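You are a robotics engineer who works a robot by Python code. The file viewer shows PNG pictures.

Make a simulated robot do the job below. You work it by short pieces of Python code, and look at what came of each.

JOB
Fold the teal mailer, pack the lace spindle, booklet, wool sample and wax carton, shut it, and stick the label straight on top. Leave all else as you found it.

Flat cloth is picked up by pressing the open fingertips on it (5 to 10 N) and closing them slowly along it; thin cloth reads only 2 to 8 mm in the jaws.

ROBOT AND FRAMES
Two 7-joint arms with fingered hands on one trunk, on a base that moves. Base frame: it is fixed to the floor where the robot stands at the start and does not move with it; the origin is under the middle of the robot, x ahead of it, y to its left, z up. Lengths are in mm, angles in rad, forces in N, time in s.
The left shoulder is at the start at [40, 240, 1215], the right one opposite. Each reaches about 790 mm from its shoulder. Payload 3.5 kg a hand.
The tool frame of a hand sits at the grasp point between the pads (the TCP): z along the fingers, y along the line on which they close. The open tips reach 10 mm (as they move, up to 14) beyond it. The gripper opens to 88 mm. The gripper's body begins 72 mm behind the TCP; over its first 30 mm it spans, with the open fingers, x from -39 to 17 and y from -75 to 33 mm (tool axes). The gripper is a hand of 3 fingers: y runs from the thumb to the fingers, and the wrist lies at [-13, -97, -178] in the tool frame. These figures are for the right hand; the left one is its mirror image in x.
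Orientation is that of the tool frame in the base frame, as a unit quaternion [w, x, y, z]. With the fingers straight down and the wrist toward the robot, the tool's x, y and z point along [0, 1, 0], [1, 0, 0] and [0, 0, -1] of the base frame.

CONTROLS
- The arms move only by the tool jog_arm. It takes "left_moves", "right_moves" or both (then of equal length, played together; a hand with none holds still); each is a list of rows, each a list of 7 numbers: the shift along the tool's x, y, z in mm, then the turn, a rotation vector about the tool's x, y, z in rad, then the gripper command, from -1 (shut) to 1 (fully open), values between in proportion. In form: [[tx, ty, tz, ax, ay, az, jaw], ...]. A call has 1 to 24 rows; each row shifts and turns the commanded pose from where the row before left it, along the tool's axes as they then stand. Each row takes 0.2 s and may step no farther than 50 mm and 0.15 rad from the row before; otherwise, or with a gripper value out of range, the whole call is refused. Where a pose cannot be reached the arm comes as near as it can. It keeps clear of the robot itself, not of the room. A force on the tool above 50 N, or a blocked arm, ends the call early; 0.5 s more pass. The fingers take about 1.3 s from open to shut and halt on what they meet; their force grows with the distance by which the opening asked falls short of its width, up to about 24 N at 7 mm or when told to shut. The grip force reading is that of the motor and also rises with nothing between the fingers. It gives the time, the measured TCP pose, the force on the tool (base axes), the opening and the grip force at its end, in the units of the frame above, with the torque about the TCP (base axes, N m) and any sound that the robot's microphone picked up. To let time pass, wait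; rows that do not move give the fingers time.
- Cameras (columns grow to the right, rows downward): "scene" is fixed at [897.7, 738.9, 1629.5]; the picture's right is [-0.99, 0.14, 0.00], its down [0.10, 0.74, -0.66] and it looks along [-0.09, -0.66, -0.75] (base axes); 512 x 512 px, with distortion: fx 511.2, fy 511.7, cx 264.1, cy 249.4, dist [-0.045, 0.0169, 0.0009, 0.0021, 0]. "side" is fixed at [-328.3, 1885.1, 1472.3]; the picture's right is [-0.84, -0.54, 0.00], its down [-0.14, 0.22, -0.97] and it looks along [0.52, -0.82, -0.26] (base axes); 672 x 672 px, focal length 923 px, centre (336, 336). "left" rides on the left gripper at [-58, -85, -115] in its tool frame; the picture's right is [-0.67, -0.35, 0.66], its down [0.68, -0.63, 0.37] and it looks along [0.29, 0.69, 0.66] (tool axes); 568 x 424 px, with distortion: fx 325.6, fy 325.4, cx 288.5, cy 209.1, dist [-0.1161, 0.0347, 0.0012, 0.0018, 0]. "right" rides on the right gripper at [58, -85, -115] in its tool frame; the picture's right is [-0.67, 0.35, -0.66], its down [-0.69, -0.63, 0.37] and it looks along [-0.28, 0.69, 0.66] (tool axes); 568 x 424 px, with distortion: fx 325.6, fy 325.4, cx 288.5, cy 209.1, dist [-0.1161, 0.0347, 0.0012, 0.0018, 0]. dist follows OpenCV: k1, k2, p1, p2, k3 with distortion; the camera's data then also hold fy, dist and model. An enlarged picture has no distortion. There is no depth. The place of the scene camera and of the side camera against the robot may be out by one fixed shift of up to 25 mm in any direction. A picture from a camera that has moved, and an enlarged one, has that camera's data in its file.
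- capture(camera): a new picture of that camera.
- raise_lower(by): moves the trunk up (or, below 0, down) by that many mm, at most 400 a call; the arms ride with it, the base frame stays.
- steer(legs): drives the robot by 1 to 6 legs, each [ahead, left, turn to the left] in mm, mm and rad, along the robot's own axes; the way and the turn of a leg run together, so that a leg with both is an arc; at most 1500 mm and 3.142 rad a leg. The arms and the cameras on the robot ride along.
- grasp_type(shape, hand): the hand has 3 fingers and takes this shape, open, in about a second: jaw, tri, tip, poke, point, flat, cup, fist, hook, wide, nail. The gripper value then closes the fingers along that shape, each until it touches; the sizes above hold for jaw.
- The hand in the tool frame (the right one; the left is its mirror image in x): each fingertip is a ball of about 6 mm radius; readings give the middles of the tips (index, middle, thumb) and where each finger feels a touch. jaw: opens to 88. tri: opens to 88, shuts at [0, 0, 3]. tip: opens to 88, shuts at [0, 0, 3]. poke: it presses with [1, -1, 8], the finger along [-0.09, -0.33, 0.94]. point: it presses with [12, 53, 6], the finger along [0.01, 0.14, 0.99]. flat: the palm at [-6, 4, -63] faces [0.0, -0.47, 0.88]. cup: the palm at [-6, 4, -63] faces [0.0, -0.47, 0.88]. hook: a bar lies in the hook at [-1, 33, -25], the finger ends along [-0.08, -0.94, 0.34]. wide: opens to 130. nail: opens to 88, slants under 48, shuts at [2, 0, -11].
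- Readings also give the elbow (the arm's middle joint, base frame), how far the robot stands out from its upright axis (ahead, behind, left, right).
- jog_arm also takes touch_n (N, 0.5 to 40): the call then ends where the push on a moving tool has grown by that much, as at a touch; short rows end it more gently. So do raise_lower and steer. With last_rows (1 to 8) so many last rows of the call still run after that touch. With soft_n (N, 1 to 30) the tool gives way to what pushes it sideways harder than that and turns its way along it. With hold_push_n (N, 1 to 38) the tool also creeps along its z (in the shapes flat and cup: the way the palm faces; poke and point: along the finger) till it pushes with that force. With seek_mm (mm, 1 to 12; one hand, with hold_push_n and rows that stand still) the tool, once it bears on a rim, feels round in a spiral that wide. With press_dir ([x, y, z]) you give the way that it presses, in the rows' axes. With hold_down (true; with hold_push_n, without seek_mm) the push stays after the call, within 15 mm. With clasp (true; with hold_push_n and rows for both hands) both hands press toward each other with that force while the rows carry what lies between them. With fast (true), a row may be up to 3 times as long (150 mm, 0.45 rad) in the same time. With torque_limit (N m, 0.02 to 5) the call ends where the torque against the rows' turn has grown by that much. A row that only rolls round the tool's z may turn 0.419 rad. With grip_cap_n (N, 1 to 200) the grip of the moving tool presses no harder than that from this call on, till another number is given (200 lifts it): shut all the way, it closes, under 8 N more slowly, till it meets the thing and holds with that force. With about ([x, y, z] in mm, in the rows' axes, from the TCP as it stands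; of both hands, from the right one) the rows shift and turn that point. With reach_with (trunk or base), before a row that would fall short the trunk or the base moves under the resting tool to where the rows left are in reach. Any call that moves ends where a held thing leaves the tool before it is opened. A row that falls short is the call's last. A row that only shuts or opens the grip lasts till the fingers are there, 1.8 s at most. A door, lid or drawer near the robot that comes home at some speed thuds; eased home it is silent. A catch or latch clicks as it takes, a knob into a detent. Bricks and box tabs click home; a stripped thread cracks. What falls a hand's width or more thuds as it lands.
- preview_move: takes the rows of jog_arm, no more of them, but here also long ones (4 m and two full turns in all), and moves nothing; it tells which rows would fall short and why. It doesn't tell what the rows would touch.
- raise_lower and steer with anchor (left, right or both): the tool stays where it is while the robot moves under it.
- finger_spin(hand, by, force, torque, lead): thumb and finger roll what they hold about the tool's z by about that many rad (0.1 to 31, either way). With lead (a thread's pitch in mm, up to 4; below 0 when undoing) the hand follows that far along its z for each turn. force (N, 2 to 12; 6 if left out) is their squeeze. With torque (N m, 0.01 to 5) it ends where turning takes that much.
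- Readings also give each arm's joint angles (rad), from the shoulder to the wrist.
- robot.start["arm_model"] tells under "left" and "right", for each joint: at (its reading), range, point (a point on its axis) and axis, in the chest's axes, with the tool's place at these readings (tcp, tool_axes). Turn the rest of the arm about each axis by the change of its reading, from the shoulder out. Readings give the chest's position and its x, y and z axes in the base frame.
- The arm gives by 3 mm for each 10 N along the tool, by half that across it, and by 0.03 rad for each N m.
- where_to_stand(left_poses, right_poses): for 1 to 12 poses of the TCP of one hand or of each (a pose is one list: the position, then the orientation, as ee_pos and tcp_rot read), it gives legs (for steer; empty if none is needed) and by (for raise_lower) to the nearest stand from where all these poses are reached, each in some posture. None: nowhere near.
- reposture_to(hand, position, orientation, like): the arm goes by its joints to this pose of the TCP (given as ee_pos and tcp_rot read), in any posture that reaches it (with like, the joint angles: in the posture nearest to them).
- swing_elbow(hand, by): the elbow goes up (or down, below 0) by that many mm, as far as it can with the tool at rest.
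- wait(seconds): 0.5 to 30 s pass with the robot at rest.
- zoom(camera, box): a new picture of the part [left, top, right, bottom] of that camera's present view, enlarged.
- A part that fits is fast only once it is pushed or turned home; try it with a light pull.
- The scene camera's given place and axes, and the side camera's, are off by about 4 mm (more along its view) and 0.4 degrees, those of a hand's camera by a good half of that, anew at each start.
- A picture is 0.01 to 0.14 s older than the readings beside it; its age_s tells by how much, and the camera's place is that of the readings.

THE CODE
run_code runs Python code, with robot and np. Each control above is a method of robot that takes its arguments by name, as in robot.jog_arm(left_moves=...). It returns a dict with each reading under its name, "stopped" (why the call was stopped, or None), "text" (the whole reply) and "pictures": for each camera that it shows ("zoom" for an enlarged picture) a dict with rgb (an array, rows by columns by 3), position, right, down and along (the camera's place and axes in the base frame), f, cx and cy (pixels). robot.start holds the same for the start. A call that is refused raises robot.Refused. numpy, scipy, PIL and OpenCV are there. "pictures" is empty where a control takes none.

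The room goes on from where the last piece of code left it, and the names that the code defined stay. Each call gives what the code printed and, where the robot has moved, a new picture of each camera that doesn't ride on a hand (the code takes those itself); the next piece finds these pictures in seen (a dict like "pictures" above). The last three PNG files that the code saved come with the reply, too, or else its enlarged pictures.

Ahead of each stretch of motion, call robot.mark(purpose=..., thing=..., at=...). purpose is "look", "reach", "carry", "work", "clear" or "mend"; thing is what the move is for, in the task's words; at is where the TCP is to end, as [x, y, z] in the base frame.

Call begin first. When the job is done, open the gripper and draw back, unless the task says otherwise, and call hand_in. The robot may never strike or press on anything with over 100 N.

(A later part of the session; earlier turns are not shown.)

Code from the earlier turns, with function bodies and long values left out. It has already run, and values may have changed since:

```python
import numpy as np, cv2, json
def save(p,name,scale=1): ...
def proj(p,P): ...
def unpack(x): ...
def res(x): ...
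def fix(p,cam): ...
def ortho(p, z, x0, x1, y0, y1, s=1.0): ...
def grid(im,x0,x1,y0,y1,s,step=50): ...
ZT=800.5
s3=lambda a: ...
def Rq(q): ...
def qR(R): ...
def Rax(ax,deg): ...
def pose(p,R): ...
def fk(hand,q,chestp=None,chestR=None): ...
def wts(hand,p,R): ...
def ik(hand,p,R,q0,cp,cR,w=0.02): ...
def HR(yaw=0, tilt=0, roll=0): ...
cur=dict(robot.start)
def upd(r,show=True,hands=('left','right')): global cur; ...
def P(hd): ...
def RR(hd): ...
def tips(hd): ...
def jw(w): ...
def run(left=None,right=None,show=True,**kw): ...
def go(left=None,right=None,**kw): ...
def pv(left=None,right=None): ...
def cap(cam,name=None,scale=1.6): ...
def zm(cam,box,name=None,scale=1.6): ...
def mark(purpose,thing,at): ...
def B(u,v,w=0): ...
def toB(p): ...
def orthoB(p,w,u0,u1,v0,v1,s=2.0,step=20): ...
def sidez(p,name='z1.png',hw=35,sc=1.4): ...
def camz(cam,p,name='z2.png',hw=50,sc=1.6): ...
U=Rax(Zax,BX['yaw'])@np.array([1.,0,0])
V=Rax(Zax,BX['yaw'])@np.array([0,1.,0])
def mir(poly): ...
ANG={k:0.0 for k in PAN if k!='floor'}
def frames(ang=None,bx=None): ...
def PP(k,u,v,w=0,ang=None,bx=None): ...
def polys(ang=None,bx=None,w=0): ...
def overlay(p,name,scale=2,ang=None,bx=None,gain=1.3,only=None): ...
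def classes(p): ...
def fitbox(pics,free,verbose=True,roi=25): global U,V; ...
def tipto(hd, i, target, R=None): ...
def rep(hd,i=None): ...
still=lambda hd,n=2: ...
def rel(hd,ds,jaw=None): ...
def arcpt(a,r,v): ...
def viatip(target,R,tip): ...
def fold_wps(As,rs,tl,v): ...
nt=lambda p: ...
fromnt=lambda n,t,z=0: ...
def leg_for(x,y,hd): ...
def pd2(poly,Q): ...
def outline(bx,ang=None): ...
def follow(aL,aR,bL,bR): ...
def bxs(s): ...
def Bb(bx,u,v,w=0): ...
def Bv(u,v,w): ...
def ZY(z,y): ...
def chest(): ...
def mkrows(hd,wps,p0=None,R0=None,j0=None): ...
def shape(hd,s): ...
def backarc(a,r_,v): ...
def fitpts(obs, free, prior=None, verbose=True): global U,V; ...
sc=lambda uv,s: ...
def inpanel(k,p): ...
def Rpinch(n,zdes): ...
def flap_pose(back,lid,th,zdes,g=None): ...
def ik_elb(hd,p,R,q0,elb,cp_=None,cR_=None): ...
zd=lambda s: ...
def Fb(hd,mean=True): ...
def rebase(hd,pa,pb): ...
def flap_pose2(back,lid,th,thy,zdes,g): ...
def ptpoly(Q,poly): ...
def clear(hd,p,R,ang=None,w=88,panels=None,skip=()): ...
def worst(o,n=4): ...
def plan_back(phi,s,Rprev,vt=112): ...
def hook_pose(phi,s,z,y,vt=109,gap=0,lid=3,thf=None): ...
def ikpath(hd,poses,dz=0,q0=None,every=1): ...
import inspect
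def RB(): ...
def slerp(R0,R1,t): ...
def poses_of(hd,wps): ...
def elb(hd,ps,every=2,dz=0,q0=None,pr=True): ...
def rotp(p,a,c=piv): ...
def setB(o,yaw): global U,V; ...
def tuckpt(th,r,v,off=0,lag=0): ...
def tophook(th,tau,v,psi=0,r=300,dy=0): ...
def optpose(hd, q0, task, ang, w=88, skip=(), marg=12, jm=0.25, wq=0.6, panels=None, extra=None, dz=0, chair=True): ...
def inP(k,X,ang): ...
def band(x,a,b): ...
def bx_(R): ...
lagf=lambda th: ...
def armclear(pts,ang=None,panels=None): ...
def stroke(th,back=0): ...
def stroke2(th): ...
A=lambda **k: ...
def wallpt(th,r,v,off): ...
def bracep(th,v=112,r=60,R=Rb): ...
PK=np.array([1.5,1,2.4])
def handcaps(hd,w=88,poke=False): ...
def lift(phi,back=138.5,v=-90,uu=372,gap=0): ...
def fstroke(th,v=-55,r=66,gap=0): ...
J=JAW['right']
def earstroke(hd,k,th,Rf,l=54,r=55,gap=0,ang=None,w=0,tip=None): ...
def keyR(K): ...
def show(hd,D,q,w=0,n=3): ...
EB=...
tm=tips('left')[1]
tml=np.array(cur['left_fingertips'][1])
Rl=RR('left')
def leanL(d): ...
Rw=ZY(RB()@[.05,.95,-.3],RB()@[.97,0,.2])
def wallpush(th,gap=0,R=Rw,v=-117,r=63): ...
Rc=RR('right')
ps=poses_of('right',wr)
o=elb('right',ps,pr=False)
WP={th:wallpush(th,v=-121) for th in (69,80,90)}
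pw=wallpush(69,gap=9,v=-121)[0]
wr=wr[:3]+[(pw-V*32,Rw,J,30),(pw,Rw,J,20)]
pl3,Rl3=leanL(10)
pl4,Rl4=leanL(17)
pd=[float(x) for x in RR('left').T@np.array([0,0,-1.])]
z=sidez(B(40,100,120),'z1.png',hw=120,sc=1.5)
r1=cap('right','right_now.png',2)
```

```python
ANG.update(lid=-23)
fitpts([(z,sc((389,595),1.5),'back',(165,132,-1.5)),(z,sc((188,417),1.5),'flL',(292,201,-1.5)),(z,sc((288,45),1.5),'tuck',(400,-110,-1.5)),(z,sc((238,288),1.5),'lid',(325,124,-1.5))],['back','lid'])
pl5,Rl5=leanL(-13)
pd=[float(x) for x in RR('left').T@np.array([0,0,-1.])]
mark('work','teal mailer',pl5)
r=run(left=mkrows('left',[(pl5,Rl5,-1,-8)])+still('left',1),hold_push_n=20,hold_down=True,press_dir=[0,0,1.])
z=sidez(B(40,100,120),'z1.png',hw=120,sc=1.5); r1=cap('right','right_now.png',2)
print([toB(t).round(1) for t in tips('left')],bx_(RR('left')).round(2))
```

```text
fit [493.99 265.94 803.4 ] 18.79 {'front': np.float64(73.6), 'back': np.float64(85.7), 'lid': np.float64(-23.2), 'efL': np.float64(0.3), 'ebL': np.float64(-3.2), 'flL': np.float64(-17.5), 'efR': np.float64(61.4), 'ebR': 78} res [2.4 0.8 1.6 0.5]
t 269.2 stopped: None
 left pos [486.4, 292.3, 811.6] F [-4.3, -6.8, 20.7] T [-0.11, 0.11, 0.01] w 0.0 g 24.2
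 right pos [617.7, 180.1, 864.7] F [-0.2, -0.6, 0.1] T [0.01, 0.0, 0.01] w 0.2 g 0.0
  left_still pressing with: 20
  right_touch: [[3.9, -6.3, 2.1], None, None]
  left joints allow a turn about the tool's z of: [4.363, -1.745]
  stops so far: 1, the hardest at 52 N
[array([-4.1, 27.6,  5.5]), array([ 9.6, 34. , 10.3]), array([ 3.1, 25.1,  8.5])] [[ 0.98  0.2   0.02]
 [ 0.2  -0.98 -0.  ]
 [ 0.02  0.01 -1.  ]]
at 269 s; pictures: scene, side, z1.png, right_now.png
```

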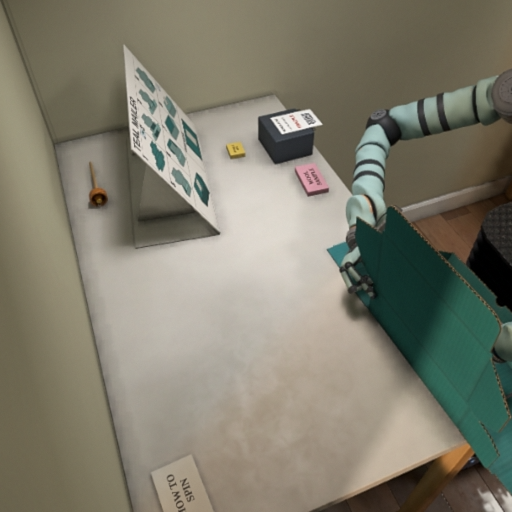

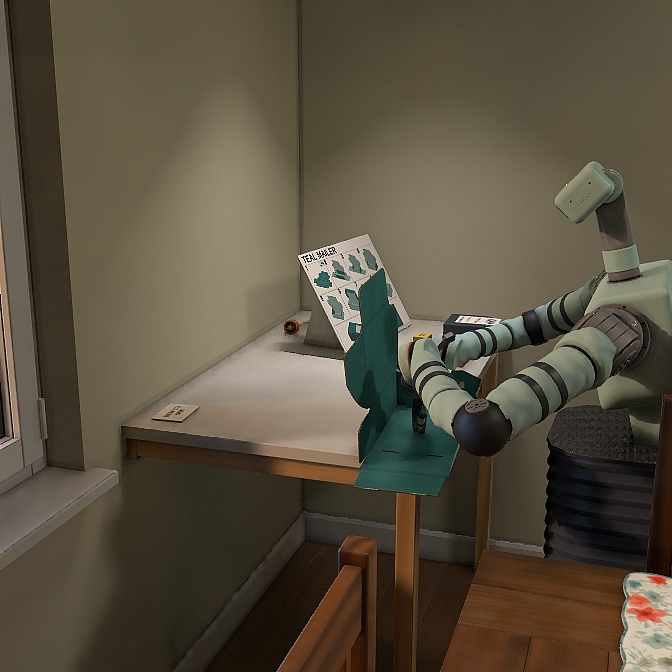

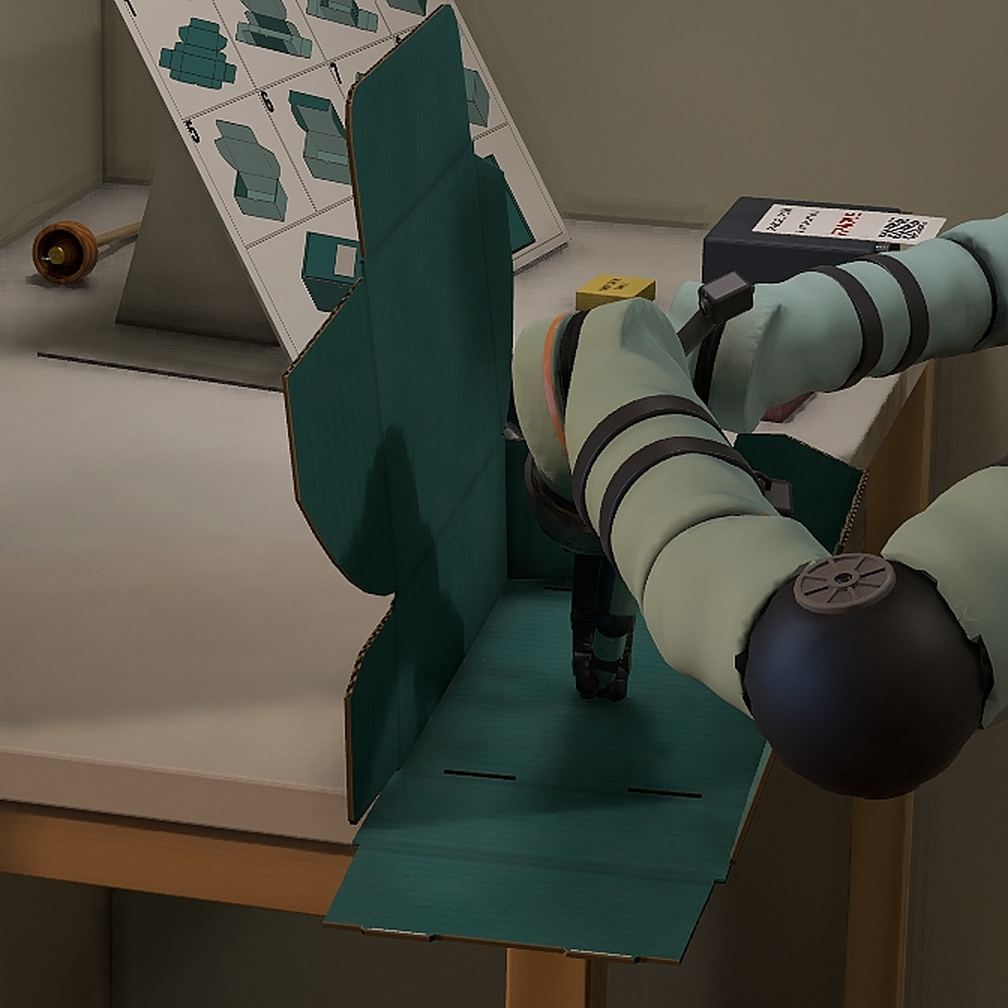

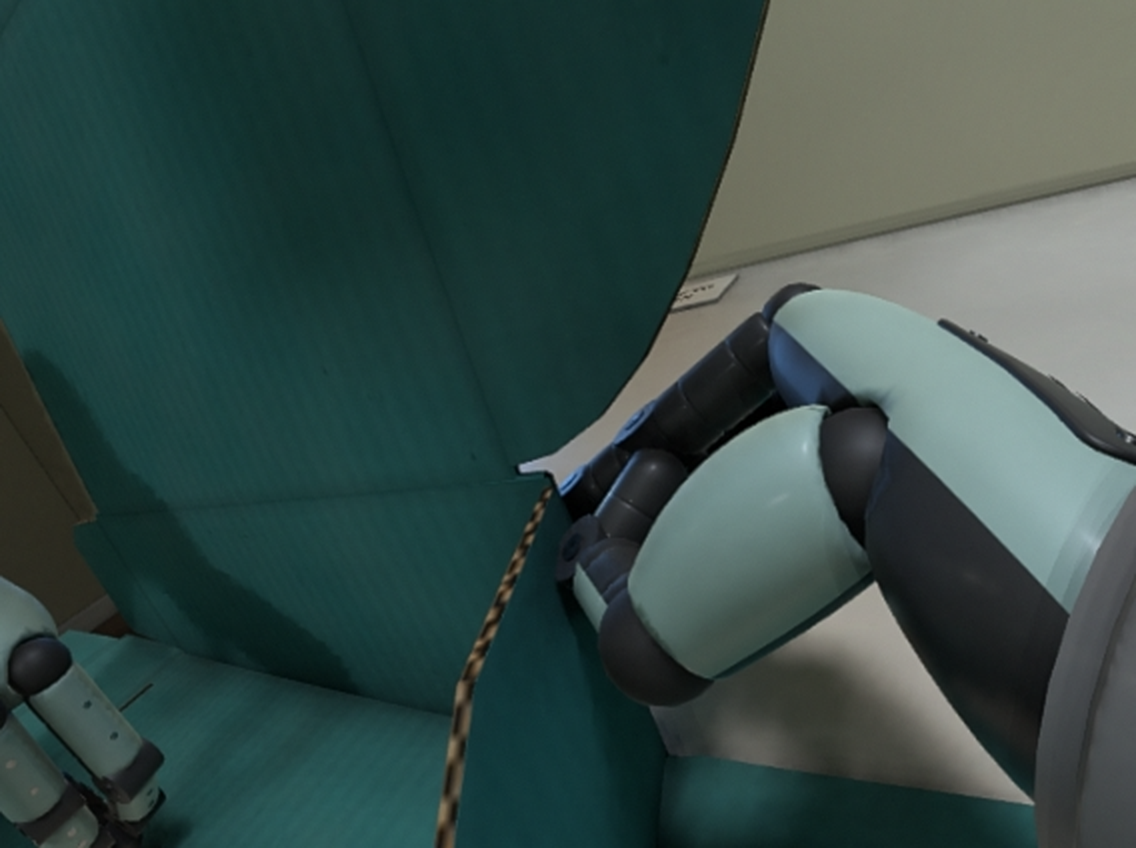

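```python
ANG.update(back=87.5,lid=-3)
fitpts([(z,sc((396,594),1.5),'back',(165,132,-1.5)),(z,sc((286,376),1.5),'flL',(292,201,-1.5)),(z,sc((447,5),1.5),'tuck',(400,-110,-1.5)),(z,sc((363,259),1.5),'lid',(325,124,-1.5)),(z,sc((324,923),1.5),'iL',(75.5,309.5,0)),(z,sc((681,960),1.5),'iL',(-75.5,309.5,0)),(z,sc((445,771),1.5),'floor',(60,131.5,0)),(r1,sc((550,474),2),'back',(165,-135,0)),(r1,sc((460,686),2),'ebR',(158.5,-188,-1.5))],['x','y','yaw','back','lid','ebR'])
Rf=keyR([(50,.2,.8,-.56,.3,.5,.8),(100,0,.75,-.66,.1,.66,.75),(150,-.25,.7,-.66,-.05,.7,.7)])
EF={th:earstroke('right','efR',th,Rf,l=58,r=36,ang=A(front=72)) for th in (62,85,108,128,148)}
q=show('right',EF,np.array(cur['right_joint angles']))
KFr=np.array([(60,.5,.79,-.35,.1,.35,.93),(100,.55,.75,-.38,.2,.33,.92)])
ANG0=dict(ANG); ANG['efR']=78
FS3={th:fstroke(th,v=-118,r=66) for th in (66,80,92)}
q=show('right',FS3,q); pf=fstroke(66,v=-118,r=66,gap=8)[0]; ANG.update(ANG0)
Rc=RR('right')
w1=[(P('right')+U*7-V*14,Rc,J,-1),(B(92,-168,62),Rc,J,35),(B(20,-186,58),slerp(Rc,EF[62][1],0.6),J,40),(EF[62][0]-V*7,EF[62][1],J,40)]
w2=[(p,R,J,20) for p,R,a in list(EF.values())[1:]]
w3=[(EF[108][0],EF[128][1],J,25),(EF[62][0]+[0,0,8],slerp(EF[128][1],FS3[66][1],0.4),J,30),(B(-98,-172,60),slerp(EF[128][1],FS3[66][1],0.9),J,35),(pf-V*30,FS3[66][1],J,35),(pf,FS3[66][1],J,30)]
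w4=[(FS3[t][0],FS3[t][1],J,12) for t in (80,92)]
ps=poses_of('right',w1+w2+w3); o=elb('right',ps,pr=False)
for (p,R,j),(q,e,ea,pts) in list(zip(ps,o)): print(toB(p).round(),round(e,1),toB(pts[5]).round(),worst(clear('right',p,R,A(efR=70,front=70)),2),worst(armclear(pts),1))
pv(right=w1+w2+w3);
```

```text
fit [495.79 266.08 803.4 ] 18.88 {'front': np.float64(73.6), 'back': np.float64(87.9), 'lid': np.float64(-4.3), 'efL': np.float64(0.3), 'ebL': np.float64(-3.2), 'flL': np.float64(-17.5), 'efR': np.float64(61.4), 'ebR': np.float64(76.5)} res [2.9 0.3 1.5 0.2 0.9 0.5 0.8 0.6 1. ]
62 [ -46. -171.   48.] 0.0 [ 0.94  1.19 -1.12  2.03  0.1   0.51  0.85] elb [ 324. -461.] 965 wr [ -86. -369.   73.] [('i3/efR', 0.0), ('i2/efR', 6.9), ('m1/efR', 9.9)] [('wrist/iR', 26.4)]
85 [ -37. -150.   51.] 0.0 [ 1.15  1.14 -1.27  1.94 -0.02  0.59  0.95] elb [ 364. -441.] 985 wr [ -51. -349.   88.] [('i3/efR', 0.0), ('i2/efR', 8.2), ('m1/efR', 14.6)] [('wrist/iR', 37.9)]
108 [ -36. -126.   51.] 0.0 [ 1.29  1.05 -1.37  1.85 -0.12  0.69  1.02] elb [ 394. -416.] 997 wr [ -24. -324.   96.] [('i3/efR', 0.0), ('i2/efR', 9.0), ('i1/efR', 18.2)] [('wrist/iR', 43.7)]
128 [ -43. -107.   49.] 0.0 [ 1.37  0.97 -1.43  1.78 -0.18  0.79  1.05] elb [ 414. -394.] 999 wr [  -7. -301.   95.] [('i3/efR', 0.0), ('i2/efR', 9.7), ('i1/efR', 19.9)] [('wrist/iR', 42.1)]
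148 [-55. -91.  45.] 0.0 [ 1.41  0.9  -1.47  1.72 -0.23  0.9   1.06] elb [ 429. -374.] 998 wr [   3. -280.   90.] [('i3/efR', 0.0), ('i2/efR', 9.9), ('i1/efR', 20.6)] [('wrist/ebR', 29.0)]
66 [-115. -121.   56.] 0.0 [ 0.25  0.78 -0.68  2.29 -0.31  0.25  0.69] elb [ 188. -410.] 819 wr [-206. -301.   30.] [('i3/front', 0.1), ('m2/front', 1.3), ('m2/efR', 2.7)] [('wrist/iR', 62.5)]
80 [-101. -121.   62.] 0.0 [ 0.28  0.77 -0.68  2.29 -0.27  0.18  0.73] elb [ 197. -407.] 818 wr [-198. -298.   38.] [('i3/front', 0.1), ('m2/front', 3.9), ('m2/efR', 5.0)] [('wrist/iR', 56.9)]
92 [ -87. -121.   65.] 0.0 [ 0.31  0.75 -0.67  2.28 -0.25  0.13  0.76] elb [ 205. -402.] 815 wr [-190. -295.   42.] [('i3/front', 0.1), ('m2/front', 6.5), ('m2/efR', 7.3)] [('wrist/iR', 50.6)]
[  95. -135.   61.] 0.0 [  -6. -310.   83.] [('i3/back', 4.0), ('i3/ebR', 4.3)] [('wrist/iR', 28.8)]
[  92. -168.   62.] 0.0 [  -8. -343.   84.] [('i3/back', 23.4), ('i3/ebR', 24.5)] [('wrist/iR', 29.5)]
[  78. -172.   61.] 0.0 [ -16. -351.   80.] [('i3/ebR', 24.5), ('i3/back', 26.1)] [('wrist/iR', 27.3)]
[  63. -175.   60.] 0.0 [ -24. -358.   76.] [('i3/ebR', 24.5), ('i1/flR', 30.7)] [('wrist/iR', 25.9)]
[  49. -179.   60.] 0.0 [ -31. -365.   74.] [('i3/ebR', 24.6), ('ring/iR', 33.4)] [('wrist/iR', 25.7)]
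[  34. -182.   59.] 0.0 [ -38. -372.   73.] [('i3/ebR', 24.6), ('ring/iR', 35.1)] [('wrist/iR', 26.6)]
[  20. -186.   58.] 0.0 [ -44. -378.   73.] [('i3/ebR', 24.7), ('i2/ebR', 36.3)] [('wrist/iR', 28.3)]
[   3. -184.   55.] 0.0 [ -55. -378.   72.] [('i3/ebR', 21.5), ('i3/efR', 25.4)] [('wrist/iR', 26.8)]
[ -13. -182.   53.] 0.0 [ -65. -377.   72.] [('i3/efR', 12.9), ('i2/efR', 24.1)] [('wrist/iR', 26.4)]
[ -30. -180.   50.] 0.0 [ -75. -377.   72.] [('i3/efR', 10.3), ('i2/efR', 18.7)] [('wrist/iR', 26.4)]
[ -46. -178.   48.] 0.0 [ -86. -376.   73.] [('i3/efR', 14.2), ('i2/efR', 21.8)] [('wrist/iR', 27.3)]
[ -42. -164.   49.] 0.0 [ -69. -363.   81.] [('i3/efR', -0.7), ('i2/efR', 6.4)] [('wrist/iR', 32.0)]
[ -37. -150.   51.] 0.0 [ -51. -349.   88.] [('i2/efR', -7.9), ('i3/efR', -6.9)] [('wrist/iR', 37.9)]
[ -37. -138.   51.] 0.0 [ -37. -337.   92.] [('m3/efR', -5.6), ('i1/efR', -4.0)] [('wrist/iR', 40.8)]
[ -36. -126.   51.] 0.0 [ -24. -324.   96.] [('t3/efR', -7.5), ('t2/efR', -7.2)] [('wrist/iR', 43.7)]
[ -40. -117.   50.] 0.0 [ -15. -313.   96.] [('t2/efR', -9.5), ('t3/efR', -1.3)] [('wrist/efR', 39.3)]
[ -43. -107.   49.] 0.0 [  -7. -301.   95.] [('t1/efR', -10.5), ('t2/efR', -9.4)] [('wrist/efR', 29.6)]
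[-49. -99.  47.] 0.0 [  -2. -291.   93.] [('t1/efR', -13.3), ('t2/efR', -6.0)] [('wrist/efR', 20.7)]
[-55. -91.  45.] 0.0 [   3. -280.   90.] [('t1/efR', -12.8), ('t2/efR', 0.6)] [('wrist/efR', 11.8)]
[ -46. -109.   48.] 0.0 [   2. -301.   94.] [('t1/efR', -9.1), ('t2/efR', -8.2)] [('wrist/efR', 30.9)]
[ -36. -126.   51.] 0.0 [  -0. -321.   97.] [('t2/efR', -8.5), ('t3/efR', -7.3)] [('wrist/iR', 44.3)]
[ -40. -141.   53.] 0.0 [ -22. -340.   91.] [('i2/efR', -6.5), ('m3/efR', -6.2)] [('wrist/iR', 40.6)]
[ -43. -156.   54.] 0.0 [ -43. -357.   84.] [('i3/efR', -7.1), ('i2/efR', -0.6)] [('wrist/iR', 36.2)]
[ -46. -171.   56.] 0.0 [ -64. -372.   77.] [('i3/efR', 6.9), ('i2/efR', 15.1)] [('wrist/iR', 31.4)]
[ -64. -172.   57.] 0.0 [-103. -370.   66.] [('i3/efR', 12.3), ('i2/efR', 21.5)] [('wrist/iR', 25.6)]
[ -81. -172.   59.] 0.0 [-141. -365.   54.] [('i3/efR', 17.7), ('i2/efR', 27.7)] [('wrist/iR', 31.0)]
[ -98. -172.   60.] 0.0 [-178. -358.   42.] [('i3/efR', 23.1), ('i3/front', 26.3)] [('wrist/iR', 47.5)]
[-123. -151.   53.] 0.0 [-213. -331.   26.] [('i3/front', 16.1), ('i3/efR', 16.8)] [('wrist/iR', 69.2)]
[-123. -121.   53.] 0.0 [-213. -301.   26.] [('m2/front', 10.5), ('m1/front', 11.5)] [('wrist/iR', 67.9)]
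29 rows: every row is in reach
right fingertips at the last pose, as now bent (base frame): [[506.0, 90.0, 857.0], [521.0, 57.0, 879.0], [508.0, 59.0, 876.0]]
at 269 s; pictures: scene, side
```

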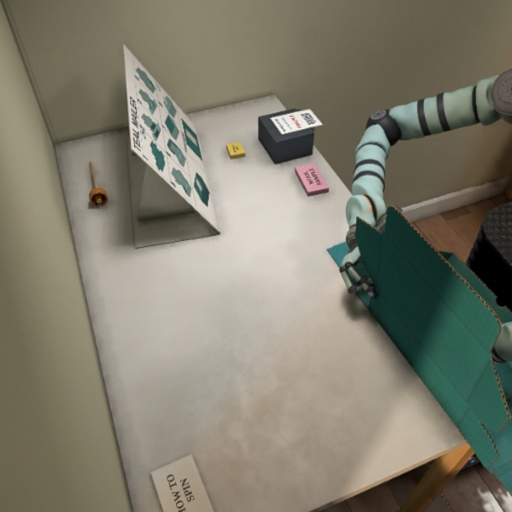

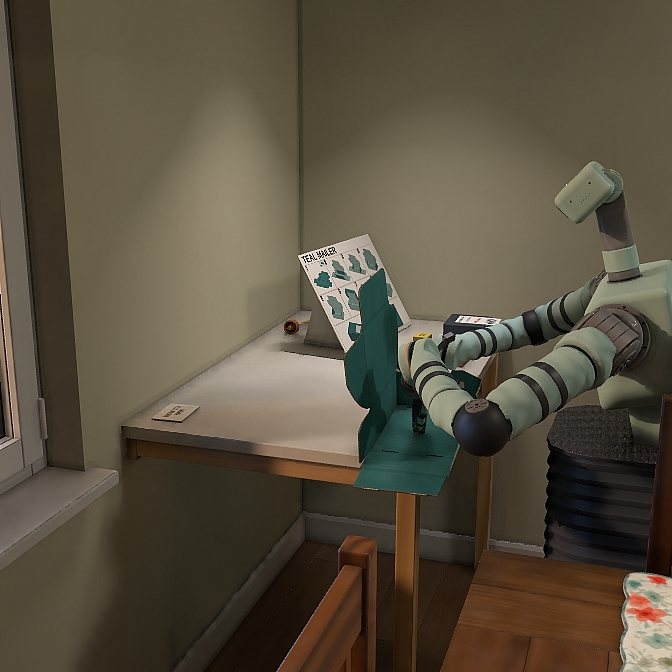

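```python
mark('work','teal mailer',EF[148][0])
r=go(right=w1+w2+[(None,None,J,-4)])
mark('reach','teal mailer',pf)
r=go(right=w3)
ANG.update(efR=78,front=70)
z=sidez(B(0,-50,80),'z1.png',hw=110,sc=1.5); r1=cap('right'); overlay(r1,'o3.png'); l1=cap('left'); overlay(l1,'o2.png')
```

```text
t 274.3 stopped: None
 left pos [486.6, 292.7, 811.6] F [-3.7, -6.2, 19.0] T [-0.09, 0.14, 0.05] w 0.0 g 24.0
 right pos [473.2, 160.3, 847.9] F [0.7, -0.4, 1.4] T [-0.02, 0.02, -0.04] w 0.2 g 0.1
  left_mean force: [-4.09, -6.44, 19.58]
  left_still pressing with: 20
  right_mean force: [0.73, -0.1, 0.33]
  right_touch: [[3.8, 1.6, 7.7], None, None]
  right joints allow a turn about the tool's z of: [3.491, -6.283]
  stops so far: 1, the hardest at 52 N
t 276.8 stopped: None
 left pos [486.7, 292.8, 811.6] F [-3.3, -4.7, 19.1] T [-0.08, 0.12, 0.03] w 0.0 g 23.9
 right pos [419.5, 113.9, 854.9] F [-0.2, 0.5, -0.1] T [-0.01, 0.01, -0.04] w 0.2 g 0.1
  left_still pressing with: 20
  right joints allow a turn about the tool's z of: [1.047, -2.618]
  stops so far: 1, the hardest at 52 N
at 277 s; pictures: scene, side, z1.png, o3.png, o2.png
```

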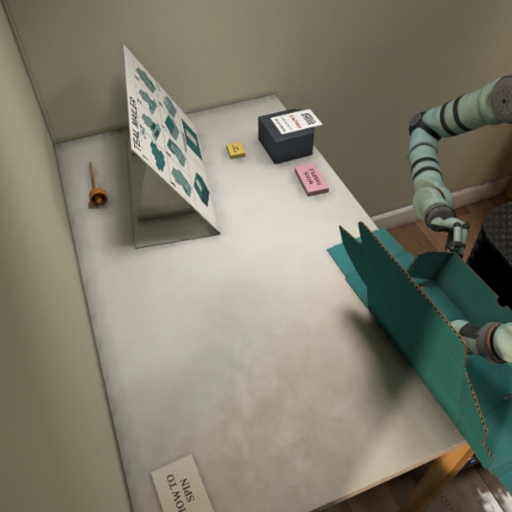

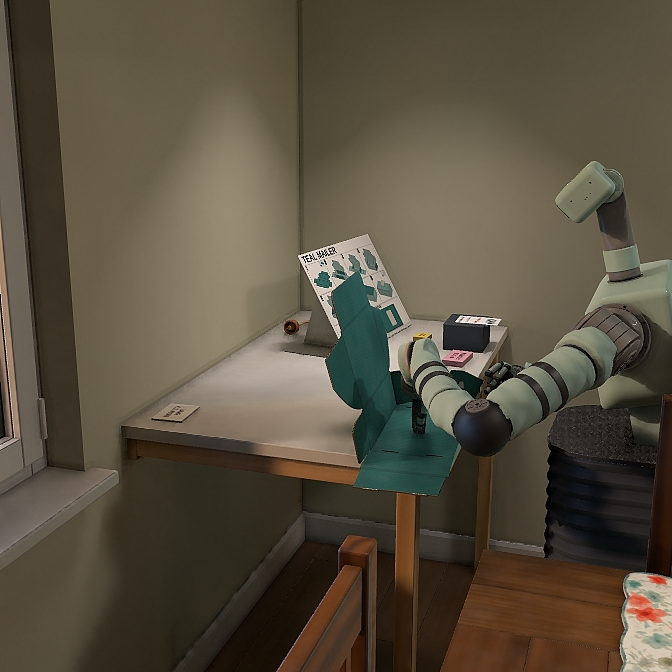

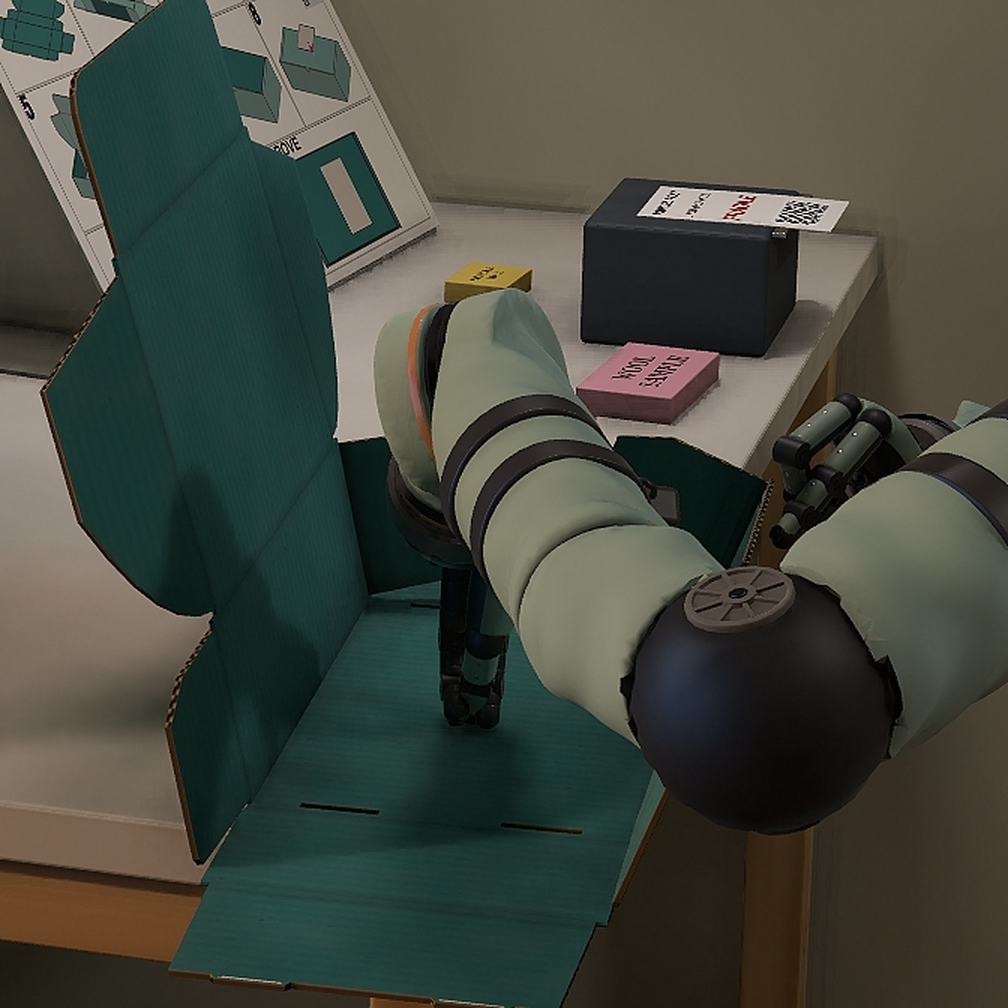

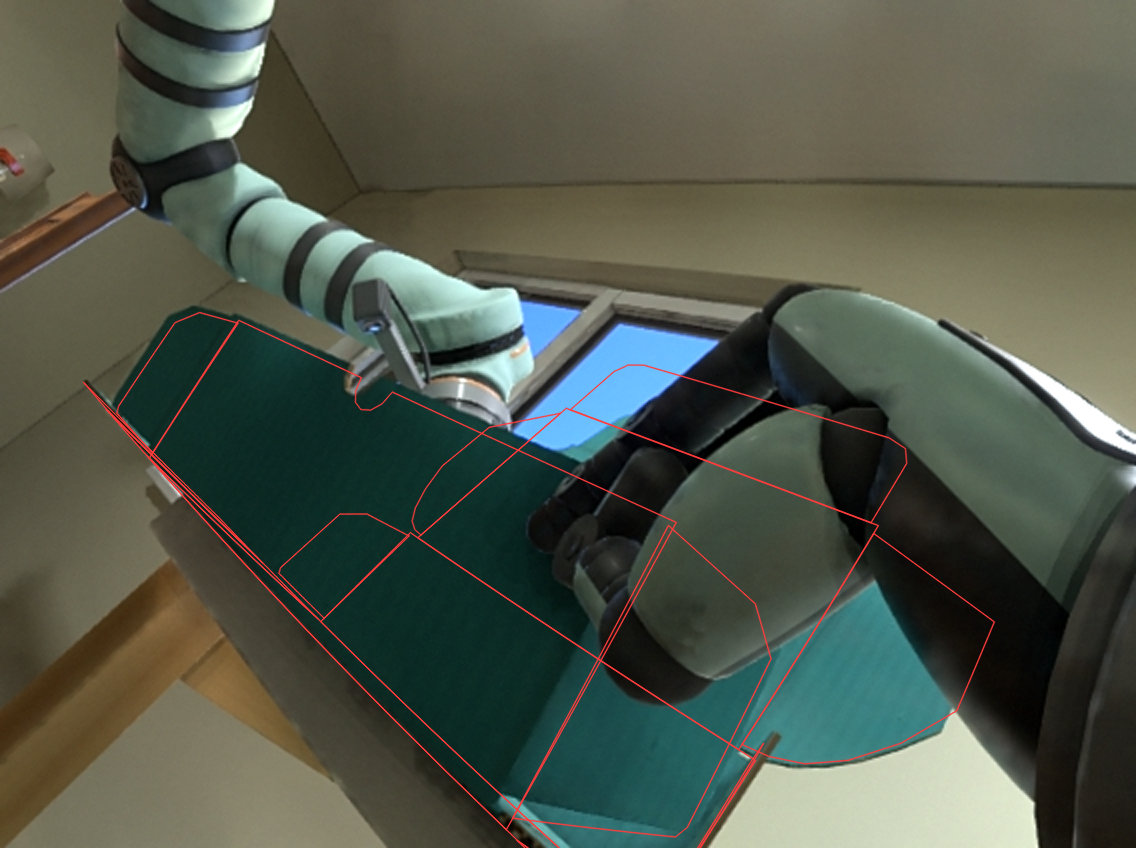

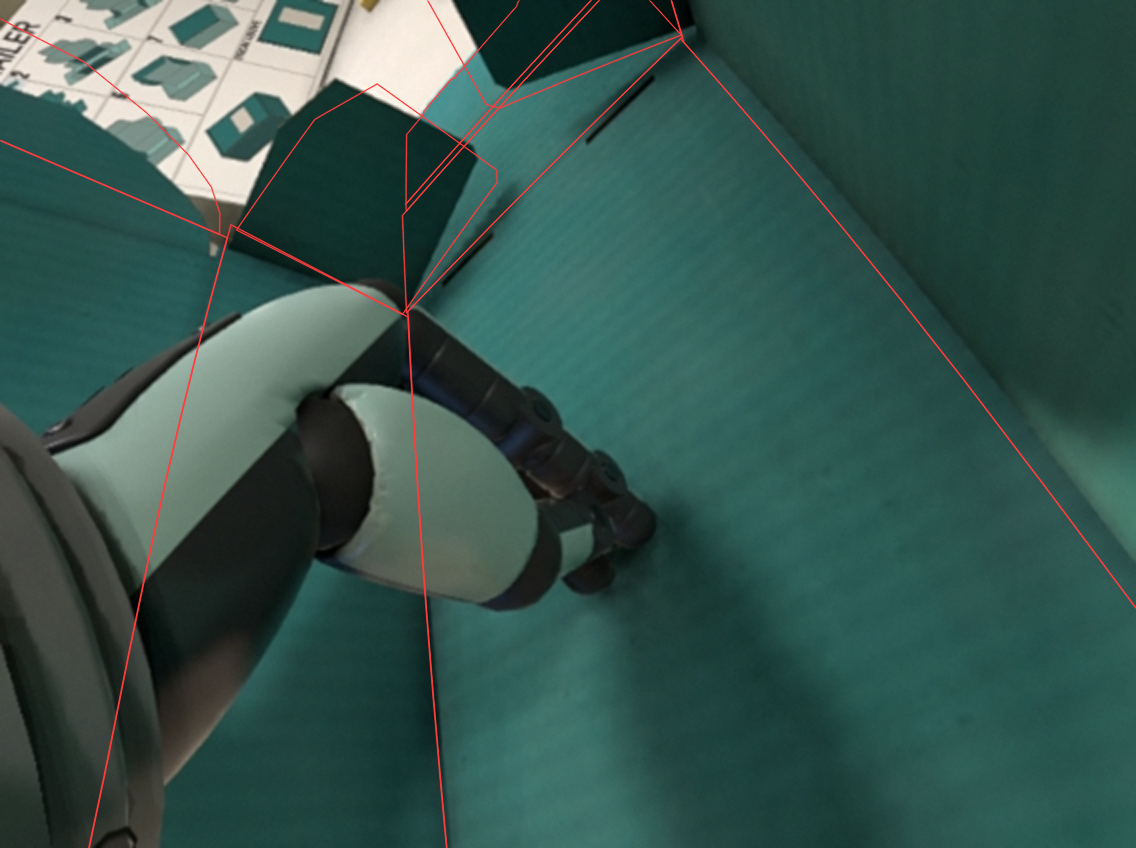

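```python
ANG.update(back=77,front=69,efR=72)
fitpts([(z,sc((213,615),1.5),'back',(165,132,-1.5)),(z,sc((43,393),1.5),'flL',(292,201,-1.5)),(z,sc((116,258),1.5),'lid',(325,124,-1.5)),(l1,sc((335,81),2),'ebR',(146.5,-212,-1.5)),(l1,sc((478,155),2),'ebR',(86,-211,-1.5)),(l1,sc((503,88),2),'efR',(-86,-211,-1.5)),(z,sc((617,437),1.5),'efR',(-146.5,-212,-1.5)),(z,sc((772,481),1.5),'front',(-164,-135,-1.5))],['back','lid','ebR','efR','front'])
mark('work','teal mailer',FS3[92][0])
r=go(right=w4+[(None,None,J,-2),(FS3[80][0],FS3[80][1],J,10),(FS3[66][0]-U*4,FS3[66][1],J,12)])
z=sidez(B(0,-50,80),'z1.png',hw=110,sc=1.5); r1=cap('right','right_now.png',2); l1=cap('left','left_now.png',2)
```

```text
fit [495.79 266.08 803.4 ] 18.88 {'front': np.float64(69.8), 'back': np.float64(79.3), 'lid': np.float64(-6.3), 'efL': np.float64(0.3), 'ebL': np.float64(-3.2), 'flL': np.float64(-17.5), 'efR': np.float64(67.5), 'ebR': np.float64(72.2)} res [2.2 0.7 0.6 2.  2.8 2.8 2.4 2.9]
t 279.2 stopped: None
 left pos [488.5, 294.4, 811.0] F [0.6, -3.7, 20.4] T [-0.1, 0.1, -0.01] w 0.0 g 24.2
 right pos [424.4, 112.1, 860.3] F [0.9, 0.2, 0.9] T [0.0, -0.01, 0.02] w 0.2 g 0.1
  left_still pressing with: 20
  right joints allow a turn about the tool's z of: [1.047, -2.618]
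  stops so far: 1, the hardest at 52 N
at 279 s; pictures: scene, side, z1.png, right_now.png, left_now.png
```

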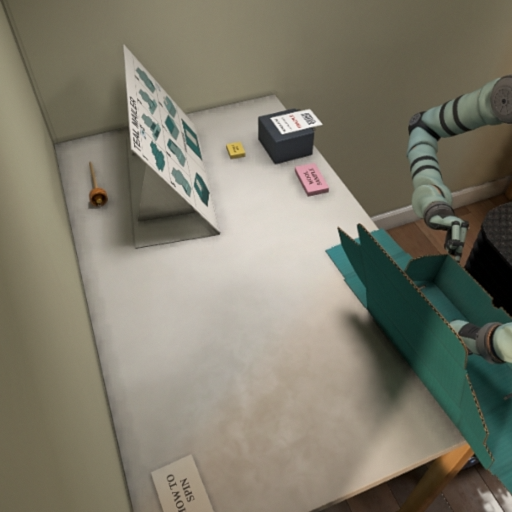

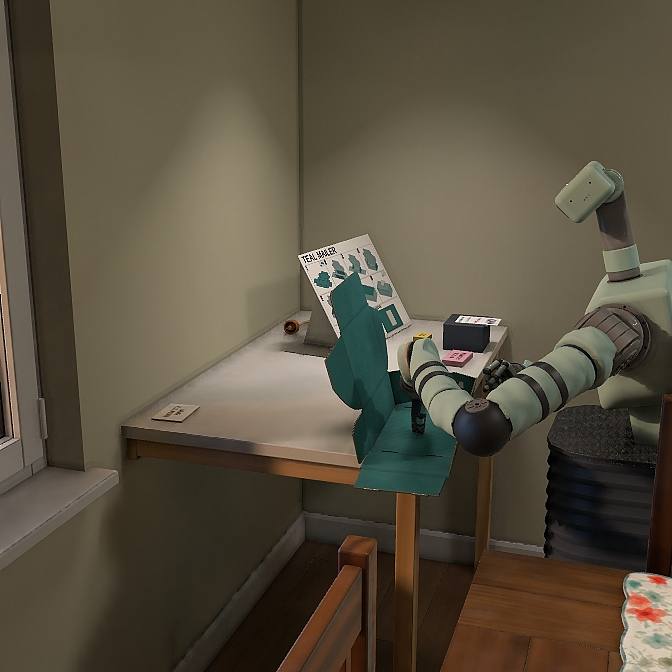

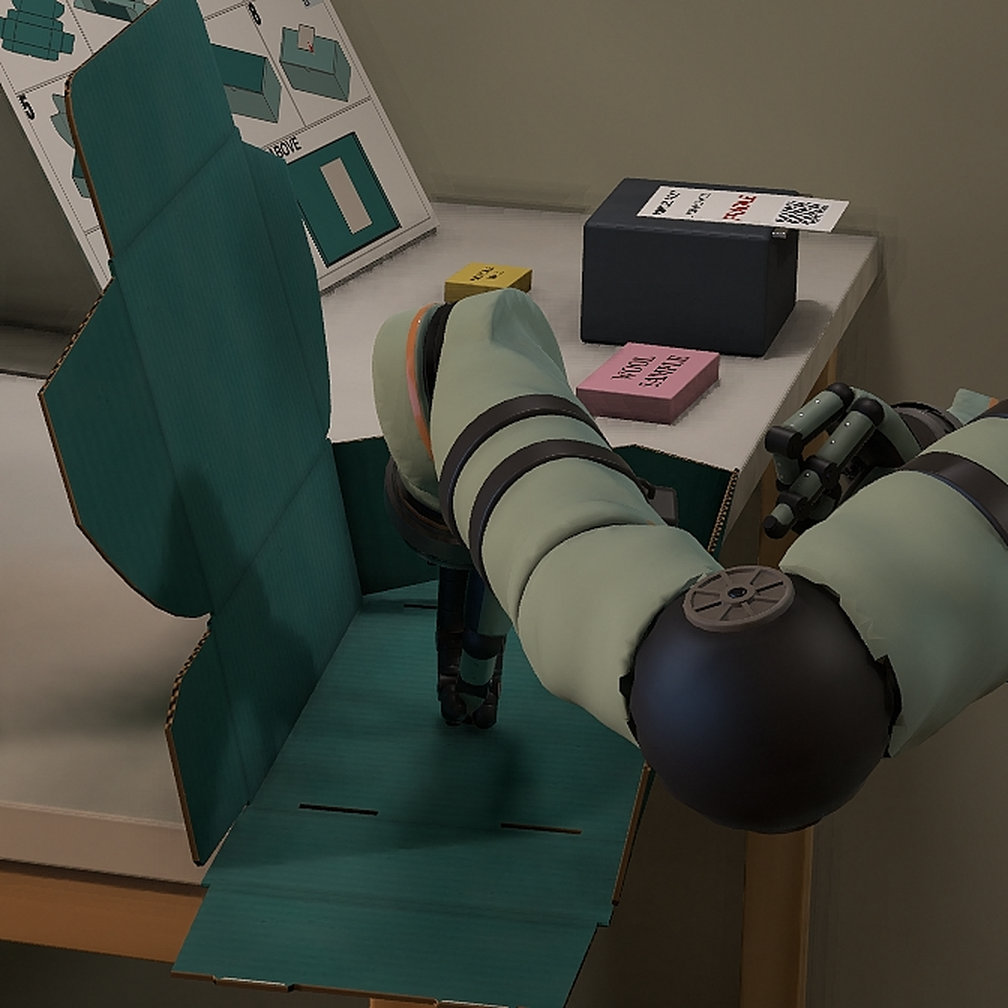

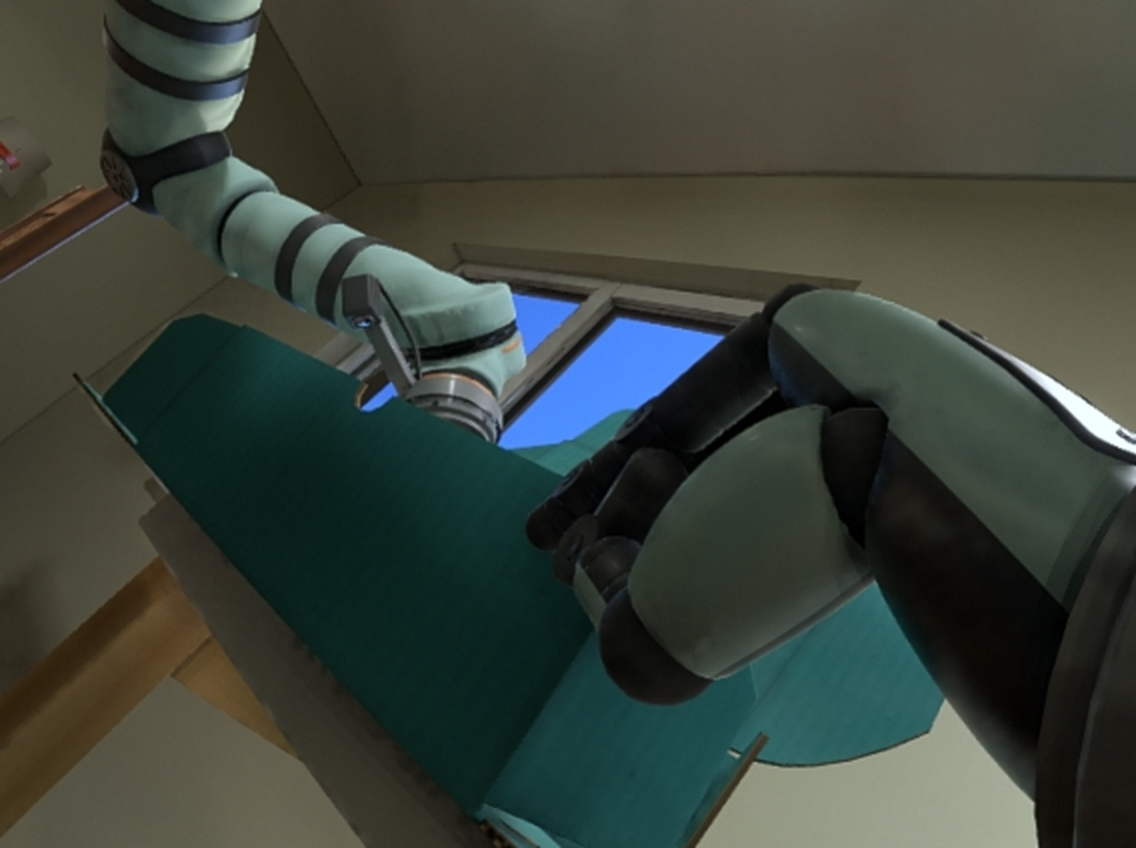

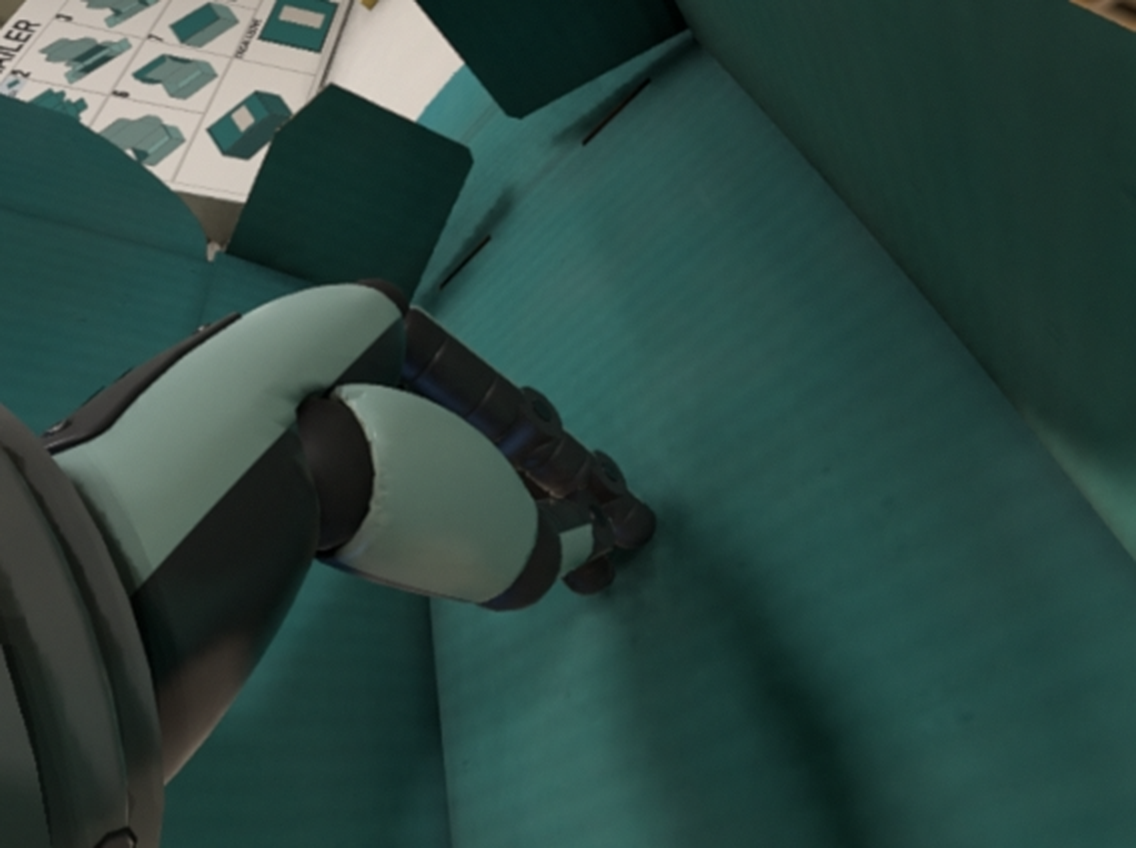

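```python
z2=zm('scene',[310,205,430,305],'z2.png',1.8)
fitpts([(z,sc((209,615),1.5),'back',(165,132,-1.5)),(z,sc((40,393),1.5),'flL',(292,201,-1.5)),(z,sc((113,261),1.5),'lid',(325,124,-1.5)),(l1,sc((331,84),2),'ebR',(146.5,-212,-1.5)),(l1,sc((473,157),2),'ebR',(86,-211,-1.5)),(l1,sc((514,117),2),'efR',(-86,-211,-1.5)),(z,sc((737,470),1.5),'front',(-164,-135,-1.5)),
(z,sc((172,972),1.5),'iL',(75.5,309.5,0)),(z,sc((300,805),1.5),'floor',(60,131.5,0)),(z,sc((581,831),1.5),'floor',(-60,131.5,0)),(z,sc((403,605),1.5),'floor',(60,-131.5,0)),(l1,sc((441,286),2),'floor',(60,-131.5,0)),(l1,sc((649,80),2),'floor',(-60,-131.5,0))],['x','y','yaw','back','lid','ebR','efR','front'])
def drawedge(p,name,scale):
    im=cv2.resize(np.clip(p['rgb']*1.3,0,255).astype(np.uint8),None,fx=scale,fy=scale,interpolation=cv2.INTER_CUBIC)
    for Q in list(polys(None,None,-0.5).values())+[np.array([fromnt(502,t) for t in (-300,0)])]:
        Q=np.array([[q[0],q[1],q[2] if len(q)>2 else ZT] for q in Q])
        cv2.polylines(im,[((proj(p,Q)*scale-0.5)*16).round().astype(np.int32)],True,(255,60,60),1,cv2.LINE_AA,4)
    save(im,name)
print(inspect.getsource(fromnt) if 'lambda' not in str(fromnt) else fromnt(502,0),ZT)
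drawedge(z2,'o2.png',1.8)
for v in (-150,-215,-240,-300): print(v,nt(B(-82.5 if v>-222 else -79,v,0)))
```

```text
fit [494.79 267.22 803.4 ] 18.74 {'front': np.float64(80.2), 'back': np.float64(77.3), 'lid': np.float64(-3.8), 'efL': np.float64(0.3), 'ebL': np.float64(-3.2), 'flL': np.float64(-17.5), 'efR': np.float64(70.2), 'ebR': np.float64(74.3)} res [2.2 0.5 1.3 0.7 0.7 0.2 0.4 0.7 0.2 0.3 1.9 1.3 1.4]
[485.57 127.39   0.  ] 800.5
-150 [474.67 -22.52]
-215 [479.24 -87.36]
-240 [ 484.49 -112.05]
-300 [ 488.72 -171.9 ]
at 279 s; pictures: z2.png, o2.png
```

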